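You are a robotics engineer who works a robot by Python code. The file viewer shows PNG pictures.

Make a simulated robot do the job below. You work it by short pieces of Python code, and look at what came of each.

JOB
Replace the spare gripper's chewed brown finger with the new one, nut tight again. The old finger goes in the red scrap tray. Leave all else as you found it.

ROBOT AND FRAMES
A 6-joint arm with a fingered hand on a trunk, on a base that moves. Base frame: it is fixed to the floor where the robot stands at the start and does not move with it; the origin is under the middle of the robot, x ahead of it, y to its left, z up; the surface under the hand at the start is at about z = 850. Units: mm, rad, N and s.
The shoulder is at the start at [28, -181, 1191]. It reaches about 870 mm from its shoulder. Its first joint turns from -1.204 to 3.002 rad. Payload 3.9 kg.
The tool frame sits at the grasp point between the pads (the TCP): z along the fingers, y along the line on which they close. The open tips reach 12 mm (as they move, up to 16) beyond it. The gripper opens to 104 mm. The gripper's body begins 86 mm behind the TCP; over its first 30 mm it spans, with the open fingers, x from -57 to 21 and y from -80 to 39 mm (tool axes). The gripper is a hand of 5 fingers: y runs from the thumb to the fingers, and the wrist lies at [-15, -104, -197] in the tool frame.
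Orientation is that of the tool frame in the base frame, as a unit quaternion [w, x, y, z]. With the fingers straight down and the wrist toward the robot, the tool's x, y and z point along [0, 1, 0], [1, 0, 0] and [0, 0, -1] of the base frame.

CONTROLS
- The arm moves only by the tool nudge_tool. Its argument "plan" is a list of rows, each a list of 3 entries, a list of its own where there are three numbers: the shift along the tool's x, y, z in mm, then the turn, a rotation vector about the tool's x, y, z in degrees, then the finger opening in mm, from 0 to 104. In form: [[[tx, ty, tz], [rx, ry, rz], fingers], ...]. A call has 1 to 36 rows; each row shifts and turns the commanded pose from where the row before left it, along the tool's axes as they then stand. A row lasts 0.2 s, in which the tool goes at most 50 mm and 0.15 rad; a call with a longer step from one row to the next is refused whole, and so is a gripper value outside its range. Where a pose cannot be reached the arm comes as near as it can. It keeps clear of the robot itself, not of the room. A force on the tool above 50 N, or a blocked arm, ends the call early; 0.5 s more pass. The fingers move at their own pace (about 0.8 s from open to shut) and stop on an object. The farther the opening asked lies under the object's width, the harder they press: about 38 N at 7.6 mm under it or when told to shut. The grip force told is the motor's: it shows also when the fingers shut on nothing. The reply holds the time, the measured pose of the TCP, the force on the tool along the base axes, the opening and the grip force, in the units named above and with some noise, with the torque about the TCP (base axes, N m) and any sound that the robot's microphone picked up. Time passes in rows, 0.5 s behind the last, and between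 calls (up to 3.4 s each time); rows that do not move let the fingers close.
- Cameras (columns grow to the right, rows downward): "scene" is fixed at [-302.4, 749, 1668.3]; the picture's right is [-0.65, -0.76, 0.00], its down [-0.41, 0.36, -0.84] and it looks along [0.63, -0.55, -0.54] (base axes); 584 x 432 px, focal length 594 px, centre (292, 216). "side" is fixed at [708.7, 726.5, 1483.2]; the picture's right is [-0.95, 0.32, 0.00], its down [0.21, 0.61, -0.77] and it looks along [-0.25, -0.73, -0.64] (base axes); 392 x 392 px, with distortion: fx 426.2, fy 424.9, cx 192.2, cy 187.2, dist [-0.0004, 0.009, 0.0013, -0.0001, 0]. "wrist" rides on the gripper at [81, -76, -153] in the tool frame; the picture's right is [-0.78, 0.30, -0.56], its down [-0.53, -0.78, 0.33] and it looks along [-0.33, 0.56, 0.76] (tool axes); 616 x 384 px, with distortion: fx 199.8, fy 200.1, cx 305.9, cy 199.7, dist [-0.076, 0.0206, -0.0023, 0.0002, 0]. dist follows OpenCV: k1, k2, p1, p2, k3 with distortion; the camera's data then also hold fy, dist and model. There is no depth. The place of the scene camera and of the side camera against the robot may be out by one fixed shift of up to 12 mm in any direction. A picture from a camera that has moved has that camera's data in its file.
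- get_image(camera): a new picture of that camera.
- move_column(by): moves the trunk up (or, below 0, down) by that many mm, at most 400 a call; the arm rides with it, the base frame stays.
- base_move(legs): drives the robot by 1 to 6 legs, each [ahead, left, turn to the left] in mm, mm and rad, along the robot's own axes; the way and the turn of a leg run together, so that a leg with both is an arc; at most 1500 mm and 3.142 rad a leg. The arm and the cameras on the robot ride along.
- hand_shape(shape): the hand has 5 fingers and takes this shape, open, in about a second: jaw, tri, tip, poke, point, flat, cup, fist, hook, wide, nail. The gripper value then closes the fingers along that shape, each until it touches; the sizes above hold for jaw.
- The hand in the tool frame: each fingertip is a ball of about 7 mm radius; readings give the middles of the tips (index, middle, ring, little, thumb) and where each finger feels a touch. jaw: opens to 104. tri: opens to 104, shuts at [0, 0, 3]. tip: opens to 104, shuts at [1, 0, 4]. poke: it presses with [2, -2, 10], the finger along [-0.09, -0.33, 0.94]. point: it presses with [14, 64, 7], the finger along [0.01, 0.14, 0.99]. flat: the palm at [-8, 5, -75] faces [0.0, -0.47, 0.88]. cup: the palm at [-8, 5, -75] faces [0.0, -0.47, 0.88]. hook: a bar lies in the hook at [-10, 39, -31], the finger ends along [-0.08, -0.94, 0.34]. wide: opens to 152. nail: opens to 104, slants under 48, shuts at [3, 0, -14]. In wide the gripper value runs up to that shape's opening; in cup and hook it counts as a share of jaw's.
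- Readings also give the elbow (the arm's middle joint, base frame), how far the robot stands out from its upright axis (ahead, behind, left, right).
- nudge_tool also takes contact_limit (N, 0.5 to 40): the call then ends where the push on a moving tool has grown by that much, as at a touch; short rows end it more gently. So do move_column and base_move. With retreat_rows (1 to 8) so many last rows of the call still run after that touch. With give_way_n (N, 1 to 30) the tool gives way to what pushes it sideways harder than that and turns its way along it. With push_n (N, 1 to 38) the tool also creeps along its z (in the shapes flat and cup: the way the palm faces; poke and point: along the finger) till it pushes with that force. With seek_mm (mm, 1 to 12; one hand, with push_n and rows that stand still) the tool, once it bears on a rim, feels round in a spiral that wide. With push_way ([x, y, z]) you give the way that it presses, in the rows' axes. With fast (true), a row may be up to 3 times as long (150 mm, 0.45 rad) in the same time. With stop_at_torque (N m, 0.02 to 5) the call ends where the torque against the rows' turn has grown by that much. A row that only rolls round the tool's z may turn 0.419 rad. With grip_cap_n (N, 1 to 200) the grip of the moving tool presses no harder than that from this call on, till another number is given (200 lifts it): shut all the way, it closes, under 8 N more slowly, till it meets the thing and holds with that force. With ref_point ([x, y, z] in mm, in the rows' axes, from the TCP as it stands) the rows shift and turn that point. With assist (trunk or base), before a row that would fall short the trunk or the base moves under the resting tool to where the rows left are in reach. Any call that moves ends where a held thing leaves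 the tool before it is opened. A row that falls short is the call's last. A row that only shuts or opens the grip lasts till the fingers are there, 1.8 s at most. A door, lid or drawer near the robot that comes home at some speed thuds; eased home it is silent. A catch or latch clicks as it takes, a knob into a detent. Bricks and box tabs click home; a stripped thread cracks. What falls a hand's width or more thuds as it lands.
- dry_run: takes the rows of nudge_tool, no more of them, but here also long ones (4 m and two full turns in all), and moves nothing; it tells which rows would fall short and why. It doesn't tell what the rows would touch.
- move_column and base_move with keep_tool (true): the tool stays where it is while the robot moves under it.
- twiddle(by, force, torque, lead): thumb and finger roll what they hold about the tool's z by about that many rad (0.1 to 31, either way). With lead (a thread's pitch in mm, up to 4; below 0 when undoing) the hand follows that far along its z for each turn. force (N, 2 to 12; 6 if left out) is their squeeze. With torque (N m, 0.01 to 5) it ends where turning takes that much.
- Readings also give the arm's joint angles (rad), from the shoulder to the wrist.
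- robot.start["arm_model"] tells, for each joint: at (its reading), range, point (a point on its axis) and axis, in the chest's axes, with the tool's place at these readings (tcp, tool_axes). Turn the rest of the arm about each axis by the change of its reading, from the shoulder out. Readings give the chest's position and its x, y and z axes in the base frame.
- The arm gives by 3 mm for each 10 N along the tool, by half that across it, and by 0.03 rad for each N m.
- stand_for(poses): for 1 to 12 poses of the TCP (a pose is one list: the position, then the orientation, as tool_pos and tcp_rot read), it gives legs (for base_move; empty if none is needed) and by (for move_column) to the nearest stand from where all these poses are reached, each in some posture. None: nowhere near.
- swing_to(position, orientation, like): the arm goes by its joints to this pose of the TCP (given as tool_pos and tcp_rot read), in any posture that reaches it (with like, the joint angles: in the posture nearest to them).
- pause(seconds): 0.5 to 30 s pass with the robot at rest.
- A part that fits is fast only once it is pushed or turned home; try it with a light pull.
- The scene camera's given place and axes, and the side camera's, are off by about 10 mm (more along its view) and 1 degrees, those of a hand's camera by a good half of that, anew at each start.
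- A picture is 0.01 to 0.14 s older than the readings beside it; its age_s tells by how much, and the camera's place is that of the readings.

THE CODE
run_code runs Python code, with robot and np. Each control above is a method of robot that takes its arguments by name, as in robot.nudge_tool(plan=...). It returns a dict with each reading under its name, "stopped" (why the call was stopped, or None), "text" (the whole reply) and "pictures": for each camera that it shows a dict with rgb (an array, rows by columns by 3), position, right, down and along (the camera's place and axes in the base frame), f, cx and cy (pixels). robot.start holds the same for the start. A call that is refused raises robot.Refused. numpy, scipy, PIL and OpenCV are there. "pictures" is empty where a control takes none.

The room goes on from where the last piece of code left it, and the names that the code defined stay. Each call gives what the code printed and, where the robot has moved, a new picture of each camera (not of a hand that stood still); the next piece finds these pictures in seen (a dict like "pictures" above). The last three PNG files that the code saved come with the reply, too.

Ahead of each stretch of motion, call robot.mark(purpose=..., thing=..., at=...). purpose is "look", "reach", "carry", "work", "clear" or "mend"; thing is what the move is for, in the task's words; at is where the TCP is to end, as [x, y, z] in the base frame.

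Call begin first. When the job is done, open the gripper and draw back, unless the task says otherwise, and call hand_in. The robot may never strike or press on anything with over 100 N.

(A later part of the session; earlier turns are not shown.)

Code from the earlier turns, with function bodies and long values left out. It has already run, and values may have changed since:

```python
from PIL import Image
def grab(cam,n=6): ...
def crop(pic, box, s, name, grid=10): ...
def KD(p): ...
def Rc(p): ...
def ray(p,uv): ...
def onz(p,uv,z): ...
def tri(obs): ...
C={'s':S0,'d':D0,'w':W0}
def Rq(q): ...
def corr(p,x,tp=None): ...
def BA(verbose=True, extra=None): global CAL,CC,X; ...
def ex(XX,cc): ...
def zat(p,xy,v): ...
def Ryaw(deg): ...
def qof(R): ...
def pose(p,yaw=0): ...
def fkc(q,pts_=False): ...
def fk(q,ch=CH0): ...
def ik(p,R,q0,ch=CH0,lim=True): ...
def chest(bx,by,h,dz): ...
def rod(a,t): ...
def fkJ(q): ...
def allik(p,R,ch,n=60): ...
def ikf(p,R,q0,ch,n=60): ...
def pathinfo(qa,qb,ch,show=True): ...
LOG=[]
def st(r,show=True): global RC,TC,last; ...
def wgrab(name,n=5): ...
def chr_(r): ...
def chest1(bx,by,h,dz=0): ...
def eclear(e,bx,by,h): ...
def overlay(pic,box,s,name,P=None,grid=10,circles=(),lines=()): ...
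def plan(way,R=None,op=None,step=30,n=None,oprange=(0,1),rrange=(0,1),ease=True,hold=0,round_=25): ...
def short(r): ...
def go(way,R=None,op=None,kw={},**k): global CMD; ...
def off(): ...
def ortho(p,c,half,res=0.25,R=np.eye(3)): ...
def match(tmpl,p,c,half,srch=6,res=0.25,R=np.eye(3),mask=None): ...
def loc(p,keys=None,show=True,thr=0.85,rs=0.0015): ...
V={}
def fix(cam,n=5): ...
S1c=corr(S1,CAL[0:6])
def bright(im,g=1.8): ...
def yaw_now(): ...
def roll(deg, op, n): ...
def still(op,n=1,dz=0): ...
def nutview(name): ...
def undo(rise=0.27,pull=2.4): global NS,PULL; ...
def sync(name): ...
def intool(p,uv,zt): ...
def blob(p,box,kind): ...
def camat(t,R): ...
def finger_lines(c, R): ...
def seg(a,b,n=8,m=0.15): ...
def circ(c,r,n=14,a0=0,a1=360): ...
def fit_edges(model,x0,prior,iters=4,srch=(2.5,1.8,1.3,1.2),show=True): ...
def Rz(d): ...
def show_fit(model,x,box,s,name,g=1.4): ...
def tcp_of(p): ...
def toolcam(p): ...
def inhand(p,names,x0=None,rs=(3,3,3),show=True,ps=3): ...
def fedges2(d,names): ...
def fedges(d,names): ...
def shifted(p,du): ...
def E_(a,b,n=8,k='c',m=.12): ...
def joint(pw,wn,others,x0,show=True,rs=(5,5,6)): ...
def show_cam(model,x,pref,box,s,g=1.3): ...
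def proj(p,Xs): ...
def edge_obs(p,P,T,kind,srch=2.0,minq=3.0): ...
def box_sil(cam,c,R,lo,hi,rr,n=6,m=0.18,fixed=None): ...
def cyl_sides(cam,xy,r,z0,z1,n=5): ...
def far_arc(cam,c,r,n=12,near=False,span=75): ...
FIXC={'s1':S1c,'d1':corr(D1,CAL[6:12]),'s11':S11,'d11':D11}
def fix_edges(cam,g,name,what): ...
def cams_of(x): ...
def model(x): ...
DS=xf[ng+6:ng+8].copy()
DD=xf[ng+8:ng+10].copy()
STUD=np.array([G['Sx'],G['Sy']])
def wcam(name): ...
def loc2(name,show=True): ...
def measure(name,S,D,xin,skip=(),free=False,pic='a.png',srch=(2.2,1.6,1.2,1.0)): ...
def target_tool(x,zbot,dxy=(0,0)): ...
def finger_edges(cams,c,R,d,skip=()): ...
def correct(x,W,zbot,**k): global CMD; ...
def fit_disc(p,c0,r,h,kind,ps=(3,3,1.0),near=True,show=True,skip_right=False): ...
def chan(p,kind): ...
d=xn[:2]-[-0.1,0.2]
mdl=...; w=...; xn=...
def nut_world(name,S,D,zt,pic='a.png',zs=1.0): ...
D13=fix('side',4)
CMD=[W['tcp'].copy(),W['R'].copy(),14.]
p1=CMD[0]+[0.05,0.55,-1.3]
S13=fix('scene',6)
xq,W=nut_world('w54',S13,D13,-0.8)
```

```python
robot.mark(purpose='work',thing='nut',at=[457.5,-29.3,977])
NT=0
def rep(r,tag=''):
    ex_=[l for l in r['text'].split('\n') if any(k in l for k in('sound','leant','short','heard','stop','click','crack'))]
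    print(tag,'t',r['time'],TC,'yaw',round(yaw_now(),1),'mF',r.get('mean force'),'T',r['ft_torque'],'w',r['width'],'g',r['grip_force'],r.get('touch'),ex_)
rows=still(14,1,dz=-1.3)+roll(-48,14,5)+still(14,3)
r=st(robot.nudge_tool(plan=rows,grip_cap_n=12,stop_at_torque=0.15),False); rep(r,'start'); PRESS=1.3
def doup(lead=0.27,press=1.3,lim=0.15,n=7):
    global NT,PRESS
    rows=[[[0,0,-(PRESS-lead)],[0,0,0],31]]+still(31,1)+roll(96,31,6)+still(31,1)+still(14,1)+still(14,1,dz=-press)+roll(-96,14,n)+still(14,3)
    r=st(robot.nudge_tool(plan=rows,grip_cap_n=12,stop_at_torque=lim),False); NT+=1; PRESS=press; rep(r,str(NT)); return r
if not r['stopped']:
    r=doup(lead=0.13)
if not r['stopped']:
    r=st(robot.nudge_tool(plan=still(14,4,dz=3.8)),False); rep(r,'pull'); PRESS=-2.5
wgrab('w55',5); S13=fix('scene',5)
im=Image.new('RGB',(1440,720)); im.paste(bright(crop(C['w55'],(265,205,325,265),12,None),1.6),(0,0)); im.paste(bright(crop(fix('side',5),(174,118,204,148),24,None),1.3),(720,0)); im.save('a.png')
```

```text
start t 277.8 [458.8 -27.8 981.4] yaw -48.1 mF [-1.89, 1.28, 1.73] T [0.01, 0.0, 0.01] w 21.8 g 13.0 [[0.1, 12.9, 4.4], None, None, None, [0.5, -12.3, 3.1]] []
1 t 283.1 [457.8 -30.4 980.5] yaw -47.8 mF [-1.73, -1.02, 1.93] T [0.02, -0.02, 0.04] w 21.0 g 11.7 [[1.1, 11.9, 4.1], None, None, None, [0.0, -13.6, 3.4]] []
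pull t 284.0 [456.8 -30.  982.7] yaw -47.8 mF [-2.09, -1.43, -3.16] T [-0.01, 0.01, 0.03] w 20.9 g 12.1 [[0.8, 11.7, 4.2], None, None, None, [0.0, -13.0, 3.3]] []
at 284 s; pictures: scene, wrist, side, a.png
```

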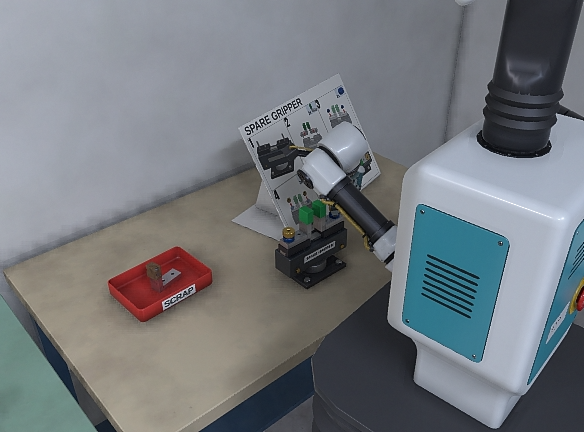

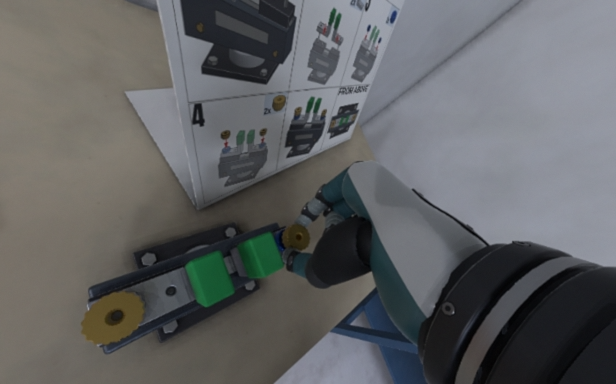

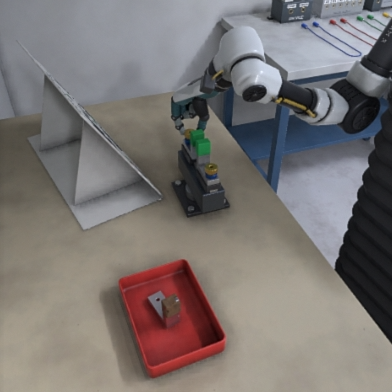

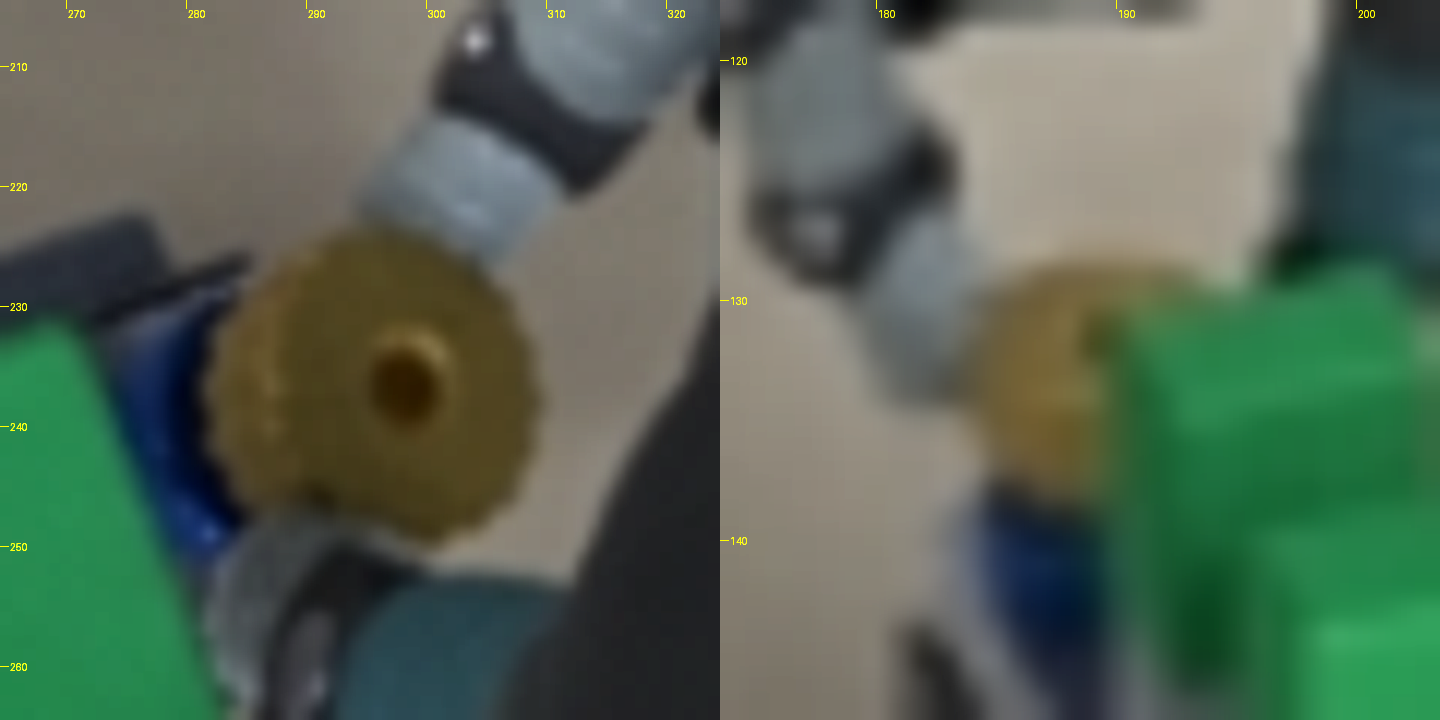

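```python
def doup(lead=0.27,shift=(0,0,0),lim=0.12,n=7):
    global NT
    s=(RC.T@(np.array(shift,float)+[0,0,-lead])).round(3).tolist()
    rows=[[s,[0,0,0],31]]+still(31,1)+roll(96,31,6)+still(31,1)+still(14,2)+roll(-96,14,n)+still(14,2)
    r=st(robot.nudge_tool(plan=rows,grip_cap_n=12,stop_at_torque=lim),False); NT+=1; rep(r,str(NT)); return r
r=doup(shift=(-0.6,-0.2,-3.3))
for i in range(8):
    if r['stopped'] or abs(r['ft_torque'][2])>0.1: break
    r=doup()
wgrab('w56',5)
im=Image.new('RGB',(1440,720)); im.paste(bright(crop(C['w56'],(265,205,325,265),12,None),1.6),(0,0)); im.paste(bright(crop(fix('side',5),(174,118,204,148),24,None),1.3),(720,0)); im.save('a.png')
```

```text
2 t 288.6 [456.3 -28.8 979.9] yaw -48.2 mF [-0.19, 0.4, -0.44] T [-0.01, -0.01, 0.03] w 22.3 g 11.7 [[0.7, 12.5, 4.7], None, None, None, [0.4, -12.6, 1.9]] []
3 t 294.4 [458.1 -29.9 978.8] yaw -48.1 mF [-1.58, -0.49, 0.35] T [-0.01, 0.03, 0.04] w 21.2 g 12.1 [[1.8, 11.2, 4.0], None, None, None, [-1.3, -13.1, 2.5]] []
4 t 300.1 [458.1 -29.6 979.1] yaw -47.9 mF [-1.72, -0.52, 0.79] T [-0.02, 0.03, 0.01] w 19.5 g 12.2 [[1.5, 12.5, 4.4], None, None, None, [0.3, -13.7, 3.0]] []
5 t 305.3 [458.6 -29.6 979.1] yaw -48.1 mF [0.31, -0.01, 1.5] T [-0.03, -0.02, 0.03] w 17.1 g 12.0 [[0.9, 12.5, 4.3], None, None, None, [-0.1, -13.4, 3.0]] []
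6 t 311.0 [458.4 -30.2 979.8] yaw -47.9 mF [0.31, 0.12, 0.12] T [0.01, -0.02, 0.06] w 18.6 g 12.0 [[1.0, 11.7, 4.6], None, None, None, [0.2, -12.9, 2.5]] []
7 t 317.0 [457.8 -31.2 978.9] yaw -47.8 mF [-0.27, -0.53, 0.78] T [-0.03, 0.0, 0.05] w 21.3 g 12.2 [[0.5, 12.1, 4.3], None, None, None, [0.2, -12.8, 2.8]] []
8 t 322.3 [458.8 -29.2 979.4] yaw -47.9 mF [0.37, -0.5, 0.63] T [-0.02, 0.0, 0.03] w 21.1 g 12.0 [[0.9, 12.0, 3.8], None, None, None, [-0.9, -13.4, 1.5]] []
9 t 327.7 [457.6 -29.  977.8] yaw -47.8 mF [-0.24, -0.1, -0.1] T [-0.04, -0.01, 0.04] w 21.5 g 12.0 [[0.8, 12.1, 5.1], None, None, None, [-0.8, -13.2, 1.7]] []
10 t 333.6 [458.  -28.5 977.7] yaw -47.8 mF [-0.89, -0.88, 0.98] T [-0.04, -0.04, 0.04] w 20.7 g 11.8 [[1.3, 12.0, 4.3], None, None, None, [-1.8, -12.6, 2.4]] []
at 334 s; pictures: scene, wrist, side, a.png
```

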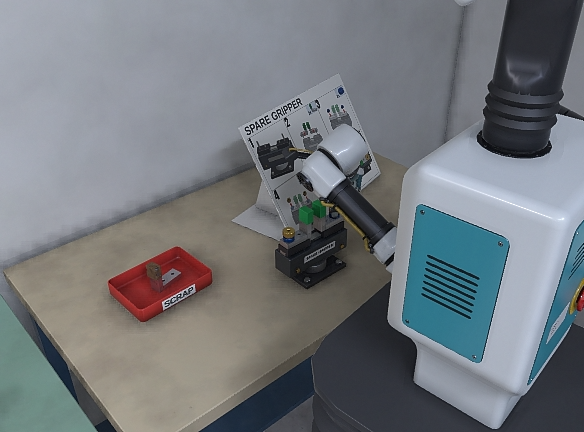

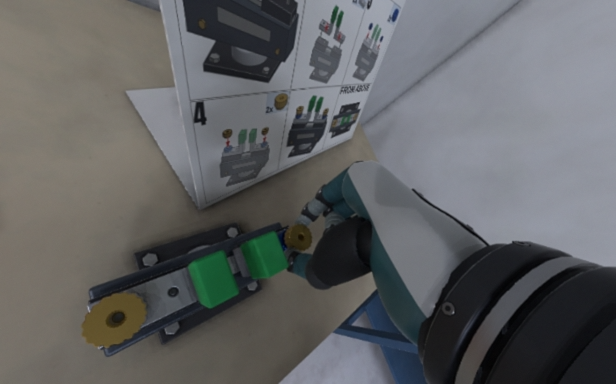

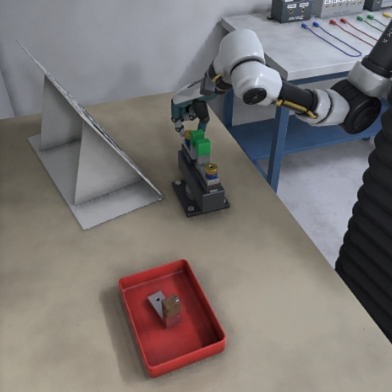

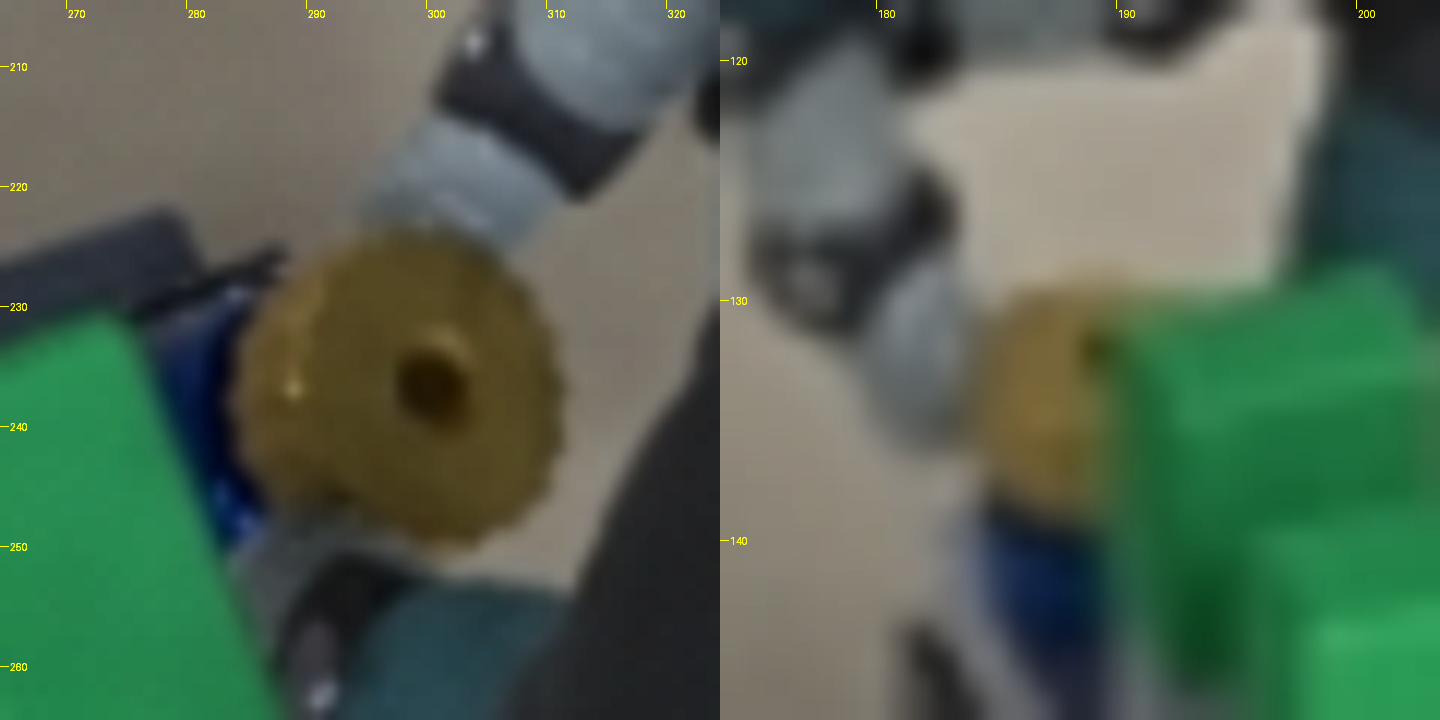

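```python
for i in range(8):
    r=doup(lead=0.22,n=8,lim=0.10)
    if r['stopped'] or abs(r['ft_torque'][2])>0.1: break
wgrab('w57',5)
im=Image.new('RGB',(1440,720)); im.paste(bright(crop(C['w57'],(265,205,325,265),12,None),1.6),(0,0)); im.paste(bright(crop(fix('side',5),(174,118,204,148),24,None),1.3),(720,0)); im.save('a.png')
print(last['fingertips'])
```

```text
11 t 339.4 [457.6 -28.7 977.7] yaw -47.5 mF [-1.03, -0.65, 0.12] T [-0.05, 0.02, 0.03] w 18.1 g 11.4 [[-0.1, 12.7, 4.0], None, None, None, [-0.4, -13.5, 2.8]] []
12 t 345.4 [457.4 -29.4 977.6] yaw -47.8 mF [-1.41, 1.88, -0.13] T [0.0, 0.03, 0.03] w 20.4 g 12.0 [[0.0, 11.1, 4.2], None, None, None, [-0.4, -13.2, 2.5]] []
13 t 351.3 [457.  -29.4 977.1] yaw -47.5 mF [-1.84, -0.59, 0.05] T [-0.02, -0.02, 0.05] w 22.7 g 12.1 [[-0.9, 12.8, 3.4], None, None, None, [-0.9, -12.9, 2.5]] []
14 t 357.4 [457.3 -28.5 977.9] yaw -47.5 mF [-1.89, 0.0, 0.4] T [-0.03, -0.02, 0.02] w 20.3 g 12.4 [[1.6, 13.4, 3.9], None, None, None, [-1.0, -11.8, 3.1]] []
15 t 363.9 [458.1 -30.2 977.5] yaw -47.8 mF [-1.04, -0.04, 0.85] T [0.02, 0.02, 0.05] w 20.4 g 12.0 [[0.0, 12.7, 3.8], None, None, None, [-0.3, -13.4, 3.1]] []
16 t 370.0 [457.6 -29.6 975.3] yaw -47.4 mF [-2.66, -0.17, 0.21] T [0.06, 0.02, 0.12] w 21.1 g 11.8 [[1.0, 13.1, 2.8], None, None, None, [-2.3, -13.3, 2.9]] []
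[[0.3, 16.1, 3.6], [-7.9, -2.1, -59.4], [-24.7, -4.0, -65.9], [-37.0, -6.0, -71.6], [-2.2, -18.5, 2.9]]
at 370 s; pictures: scene, wrist, side, a.png
```

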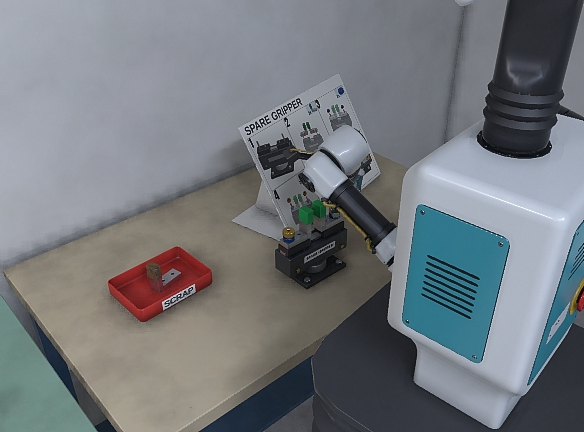

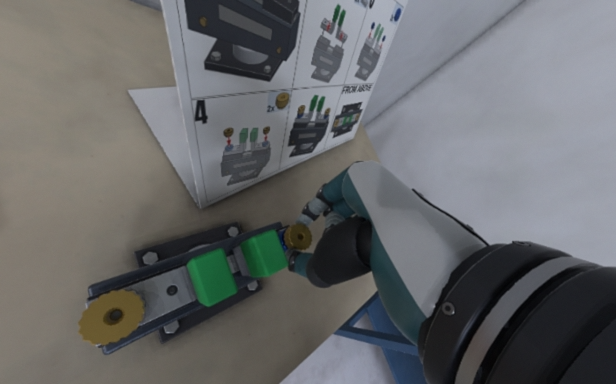

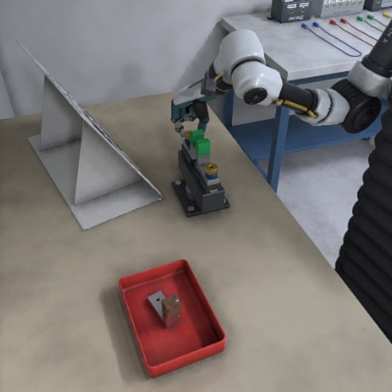

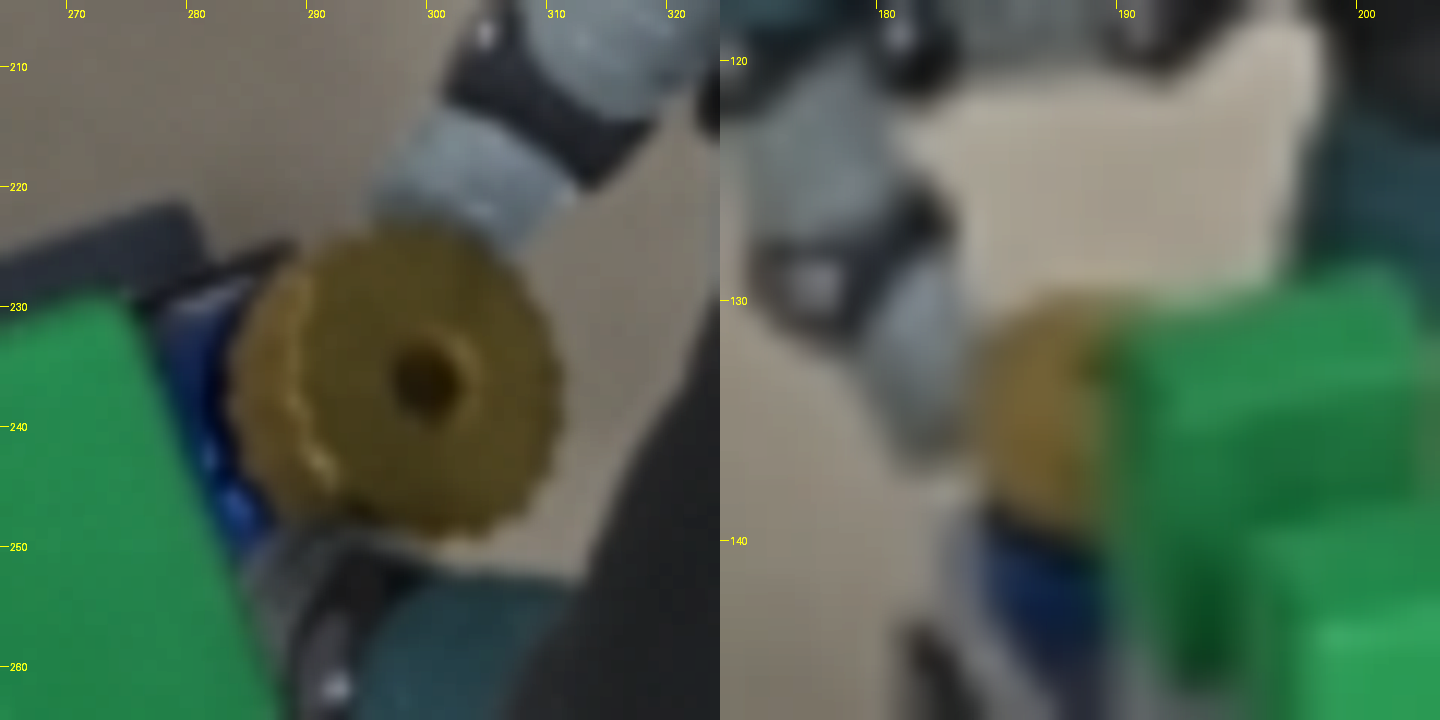

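```python
s=(RC.T@np.array([-0.5,0,0.0])).round(3).tolist()
rows=[[s,[0,0,0],31]]+still(31,1)+roll(-yaw_now()+28,31,6)+still(31,1)+still(0,3)
r=st(robot.nudge_tool(plan=rows,grip_cap_n=26),False); rep(r,'grip'); print(r['fingertips'][0],r['fingertips'][4])
wgrab('w58',5)
for i in range(3):
    r=st(robot.nudge_tool(plan=roll(-9,0,3)+still(0,2),stop_at_torque=0.25),False); rep(r,'turn'); print(r['fingertips'][0],r['fingertips'][4])
    wgrab('w59_%d'%i,5)
    if r['stopped'] or r['ft_torque'][2]>0.33: break
ks=['w58']+[k for k in C if k.startswith('w59_')]
im=Image.new('RGB',(1200,1200))
for j,k in enumerate(ks): im.paste(bright(crop(C[k],(270,205,330,265),10,None),1.7),(600*(j%2),600*(j//2)))
im.save('a.png')
```

```text
grip t 374.3 [458.3 -30.3 976. ] yaw 27.6 mF [0.7, -0.93, 0.06] T [0.05, -0.05, -0.04] w 16.3 g 26.4 [[0.7, 12.4, 4.6], None, None, None, [1.2, -12.0, 2.4]] []
[1.3, 17.5, 3.9] [-1.2, -16.6, 1.9]
turn t 375.7 [457.8 -30.9 976.6] yaw 19.0 mF [1.14, -1.86, 0.14] T [0.01, -0.05, 0.11] w 16.1 g 26.3 [[1.2, 13.4, 3.7], None, None, None, [-1.4, -11.5, 2.0]] []
[0.0, 15.2, 4.6] [-2.6, -15.9, 1.9]
turn t 376.8 [457.4 -31.3 975.6] yaw 9.8 mF [1.14, -4.13, 0.74] T [-0.04, -0.02, 0.07] w 16.1 g 25.8 [[1.3, 12.4, 3.7], None, None, None, [1.5, -11.8, 2.6]] []
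[0.0, 15.2, 4.6] [-1.1, -16.0, 3.3]
turn t 378.0 [458.2 -31.3 975.2] yaw 1.1 mF [1.1, -2.07, 0.9] T [0.01, -0.01, 0.15] w 16.1 g 25.9 [[1.5, 13.3, 3.8], None, None, None, [2.3, -12.1, 3.2]] []
[0.0, 15.2, 4.6] [1.4, -17.6, 3.3]
at 378 s; pictures: scene, wrist, side, a.png
```

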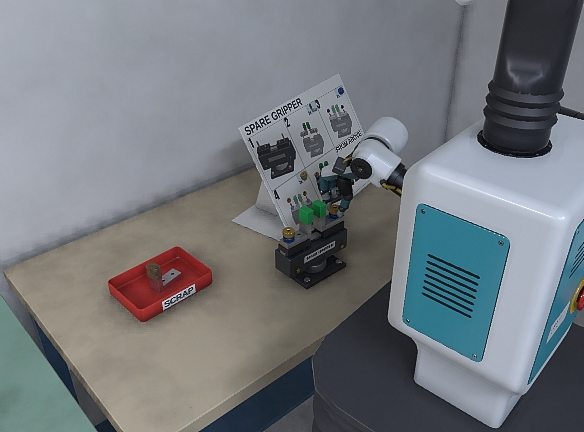

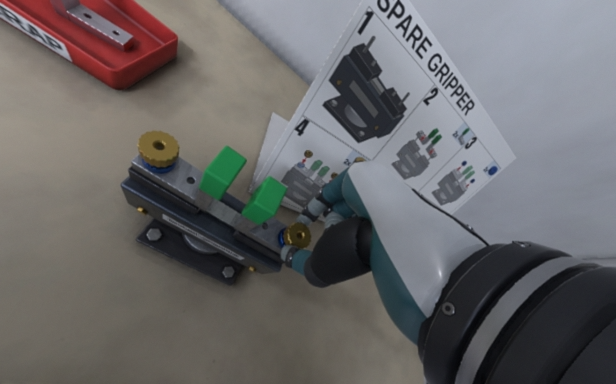

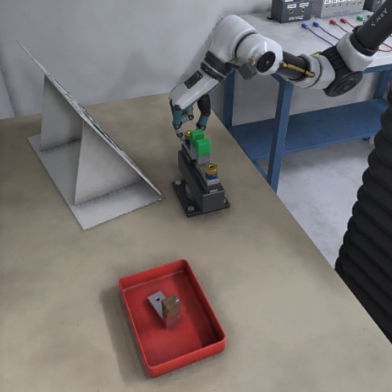

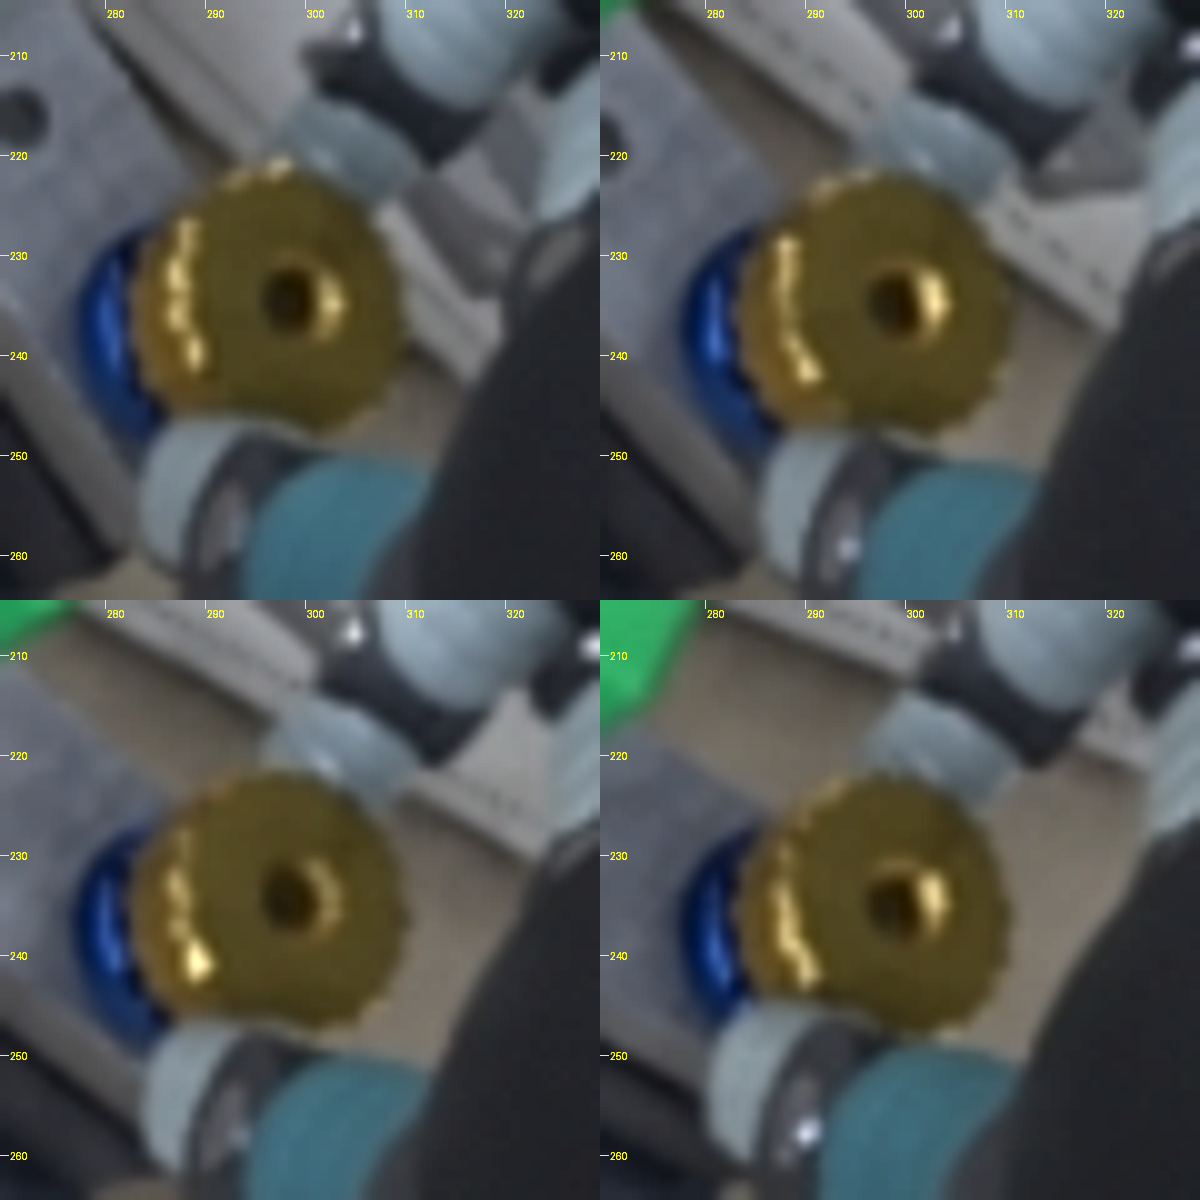

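```python
for i in range(3):
    r=st(robot.nudge_tool(plan=roll(-15.5,0,3)+still(0,2),stop_at_torque=0.2),False); rep(r,'turn'); print(r['fingertips'][0],r['fingertips'][4])
    wgrab('w60_%d'%i,5)
    if r['stopped'] or r['ft_torque'][2]>0.33: break
ks=['w59_2']+[k for k in C if k.startswith('w60_')]
im=Image.new('RGB',(1200,1200))
for j,k in enumerate(ks): im.paste(bright(crop(C[k],(270,205,330,265),10,None),1.7),(600*(j%2),600*(j//2)))
im.save('a.png')
```

```text
turn t 379.9 [458.7 -30.3 976.6] yaw -14.1 mF [-0.95, -0.34, -0.47] T [0.0, -0.03, 0.17] w 15.5 g 26.1 [[1.0, 12.4, 3.8], None, None, None, [0.5, -12.7, 2.9]] []
[0.0, 15.2, 4.6] [0.3, -16.5, 3.5]
turn t 381.1 [458.6 -29.9 976.4] yaw -29.7 mF [-0.26, 0.51, -0.02] T [0.02, -0.03, 0.27] w 15.5 g 25.8 [[0.8, 13.3, 3.6], None, None, None, [0.0, -13.0, 3.0]] []
[0.0, 15.2, 4.6] [-0.3, -17.3, 2.8]
turn t 382.2 [458.8 -29.9 976.4] yaw -45.3 mF [0.02, 0.67, -0.19] T [0.0, -0.03, 0.32] w 15.4 g 26.4 [[-1.1, 11.5, 4.3], None, None, None, [-0.5, -13.0, 2.7]] []
[0.7, 16.4, 3.2] [-2.3, -17.3, 3.3]
at 382 s; pictures: scene, wrist, side, a.png
```

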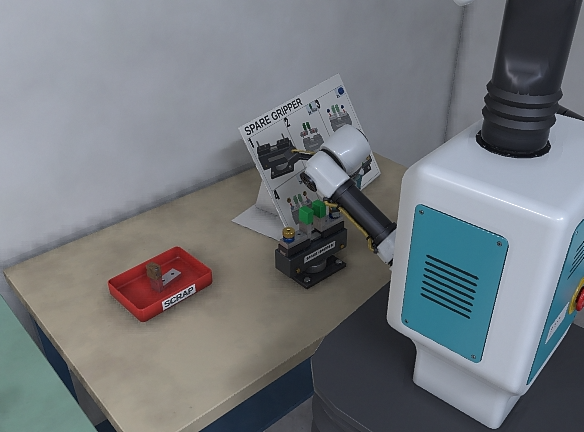

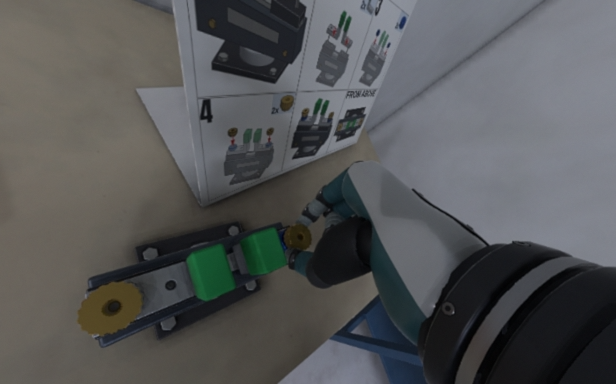

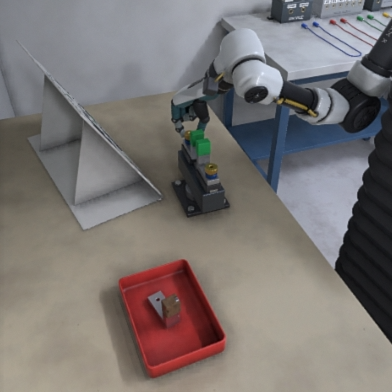

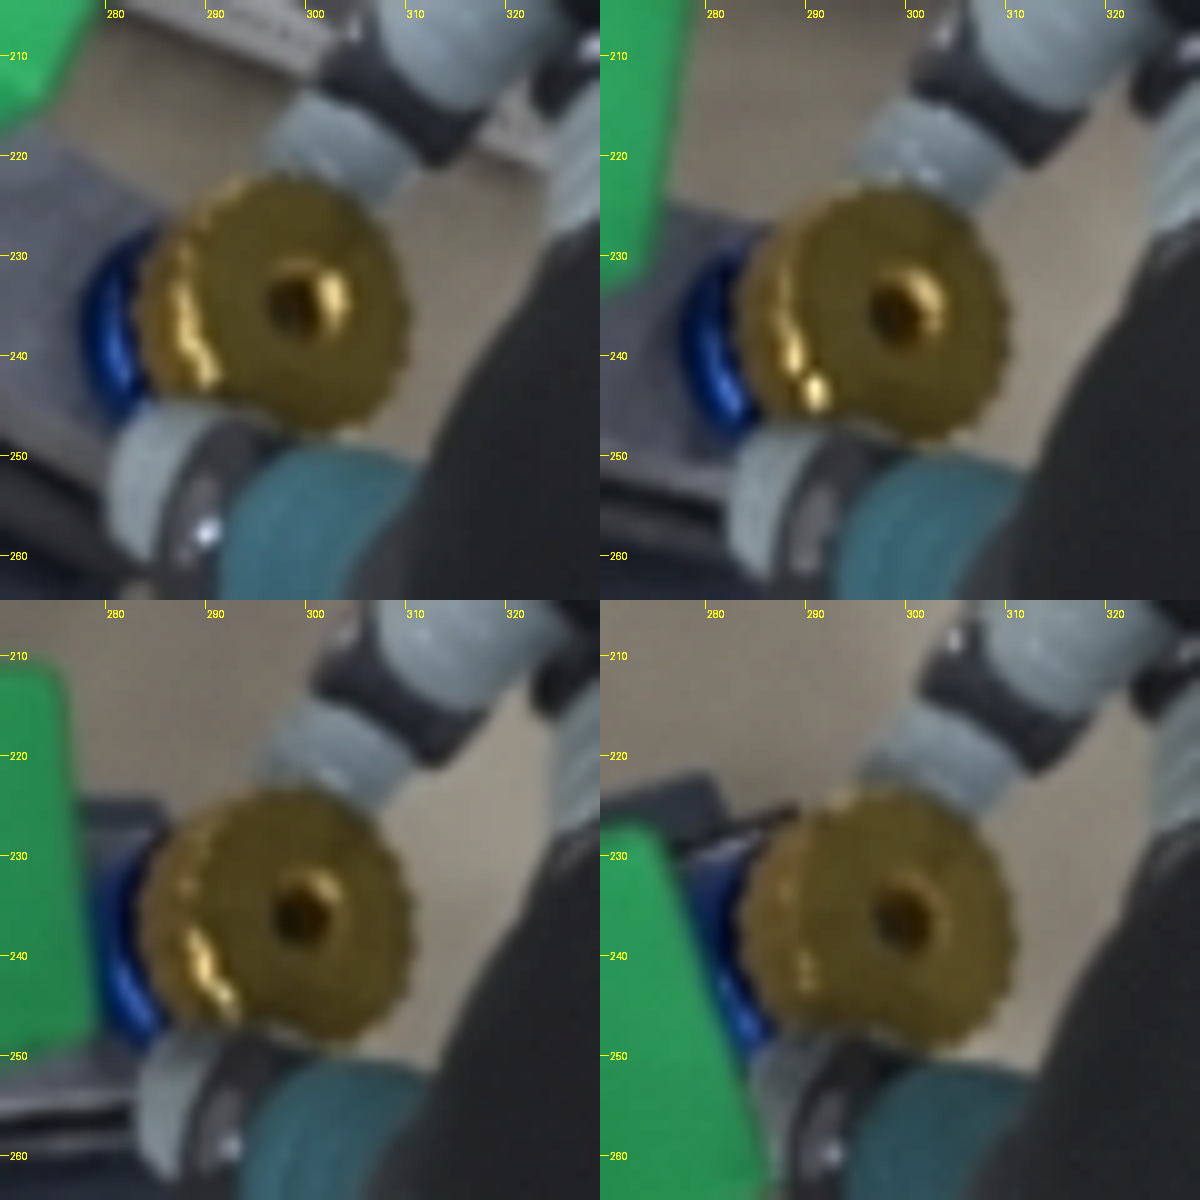

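```python
print(last['text'] if isinstance(last,dict) and 'text' in last else last)
print(TC, yaw_now())
import inspect
```

```text
time: 382.2
tool_pos: [458.8, -29.9, 976.4]
tcp_rot: [-0.002, 0.925, 0.38, 0.0]
ft_force: [0.1, 2.1, -0.2]
mean force: [0.02, 0.67, -0.19]
ft_torque: [0.0, -0.03, 0.32]
width: 15.4
grip_force: 26.4
shape: tip
fingertips: [[0.7, 16.4, 3.2], [-8.2, -3.0, -59.2], [-24.9, -5.0, -64.7], [-37.1, -5.8, -70.3], [-2.3, -17.3, 3.3]]
touch: [[-1.1, 11.5, 4.3], -, -, -, [-0.5, -13.0, 2.7]]
joint angles: [0.234, 0.133, 0.0, 1.861, -0.372, -1.672, 0.805]
elbow: [100.3, 44.9, 1025.4]
joints allow a turn about the tool's z of: [0.873, -2.618]
trunk travel left (down, up): [-439.0, 18.0]
robot x, y, heading: [-43.3, 251.5, 0.136]
stands out: [496.0, 291.0, 284.0, 404.0]
chest position: [-68.0, 246.2, 1335.8]
chest axes: [[0.9906, 0.1366, -0.0021], [-0.1366, 0.9906, 0.0022], [0.0023, -0.0019, 1.0]]
[458.8 -29.9 976.4] -45.33316139175764
at 382 s; pictures: none, as the robot has not moved
```

```python
s=grab('scene',4); d=grab('side',4); w=grab('wrist',4)
crop(s,(275,180,365,290),7,'a.png')
Image.fromarray(np.clip(w['rgb'],0,255).astype(np.uint8)).resize((1232,768),Image.LANCZOS).save('b.png')
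Image.fromarray(np.clip(d['rgb'],0,255).astype(np.uint8)).resize((980,980),Image.LANCZOS).save('c.png')
for l in LOG[-14:]:
    print(l['time'],l['tool_pos'],l['tcp_rot'],l['ft_torque'],l['width'],l['grip_force'],l['fingertips'][0],l['fingertips'][4])
```

```text
333.6 [458.0, -28.5, 977.7] [-0.001, 0.933, 0.36, 0.0] [-0.04, -0.04, 0.04] 20.7 11.8 [0.4, 16.3, 4.4] [-0.3, -17.4, 1.6]
339.4 [457.6, -28.7, 977.7] [0.0, 0.932, 0.362, 0.0] [-0.05, 0.02, 0.03] 18.1 11.4 [0.2, 16.2, 4.3] [-1.8, -17.8, 2.9]
345.4 [457.4, -29.4, 977.6] [0.001, 0.933, 0.36, 0.001] [0.0, 0.03, 0.03] 20.4 12.0 [0.3, 16.7, 4.2] [-1.8, -17.8, 2.9]
351.3 [457.0, -29.4, 977.1] [-0.003, 0.932, 0.362, 0.001] [-0.02, -0.02, 0.05] 22.7 12.1 [0.6, 17.0, 2.8] [-1.8, -17.8, 2.9]
357.4 [457.3, -28.5, 977.9] [-0.002, 0.932, 0.362, 0.001] [-0.03, -0.02, 0.02] 20.3 12.4 [1.5, 17.1, 3.2] [-0.1, -16.8, 2.6]
363.9 [458.1, -30.2, 977.5] [0.0, 0.933, 0.36, 0.0] [0.02, 0.02, 0.05] 20.4 12.0 [-1.2, 16.4, 4.2] [-0.1, -17.9, 2.7]
370.0 [457.6, -29.6, 975.3] [-0.002, 0.932, 0.363, 0.001] [0.06, 0.02, 0.12] 21.1 11.8 [0.3, 16.1, 3.6] [-2.2, -18.5, 2.9]
374.3 [458.3, -30.3, 976.0] [-0.001, 0.518, 0.856, 0.003] [0.05, -0.05, -0.04] 16.3 26.4 [1.3, 17.5, 3.9] [-1.2, -16.6, 1.9]
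375.7 [457.8, -30.9, 976.6] [0.001, 0.581, 0.814, 0.001] [0.01, -0.05, 0.11] 16.1 26.3 [0.0, 15.2, 4.6] [-2.6, -15.9, 1.9]
376.8 [457.4, -31.3, 975.6] [0.003, 0.644, 0.765, 0.002] [-0.04, -0.02, 0.07] 16.1 25.8 [0.0, 15.2, 4.6] [-1.1, -16.0, 3.3]
378.0 [458.2, -31.3, 975.2] [0.0, 0.7, 0.714, 0.003] [0.01, -0.01, 0.15] 16.1 25.9 [0.0, 15.2, 4.6] [1.4, -17.6, 3.3]
379.9 [458.7, -30.3, 976.6] [-0.002, 0.789, 0.615, 0.002] [0.0, -0.03, 0.17] 15.5 26.1 [0.0, 15.2, 4.6] [0.3, -16.5, 3.5]
381.1 [458.6, -29.9, 976.4] [-0.002, 0.865, 0.502, 0.001] [0.02, -0.03, 0.27] 15.5 25.8 [0.0, 15.2, 4.6] [-0.3, -17.3, 2.8]
382.2 [458.8, -29.9, 976.4] [-0.002, 0.925, 0.38, 0.0] [0.0, -0.03, 0.32] 15.4 26.4 [0.7, 16.4, 3.2] [-2.3, -17.3, 3.3]
at 382 s; pictures: a.png, b.png, c.png
```

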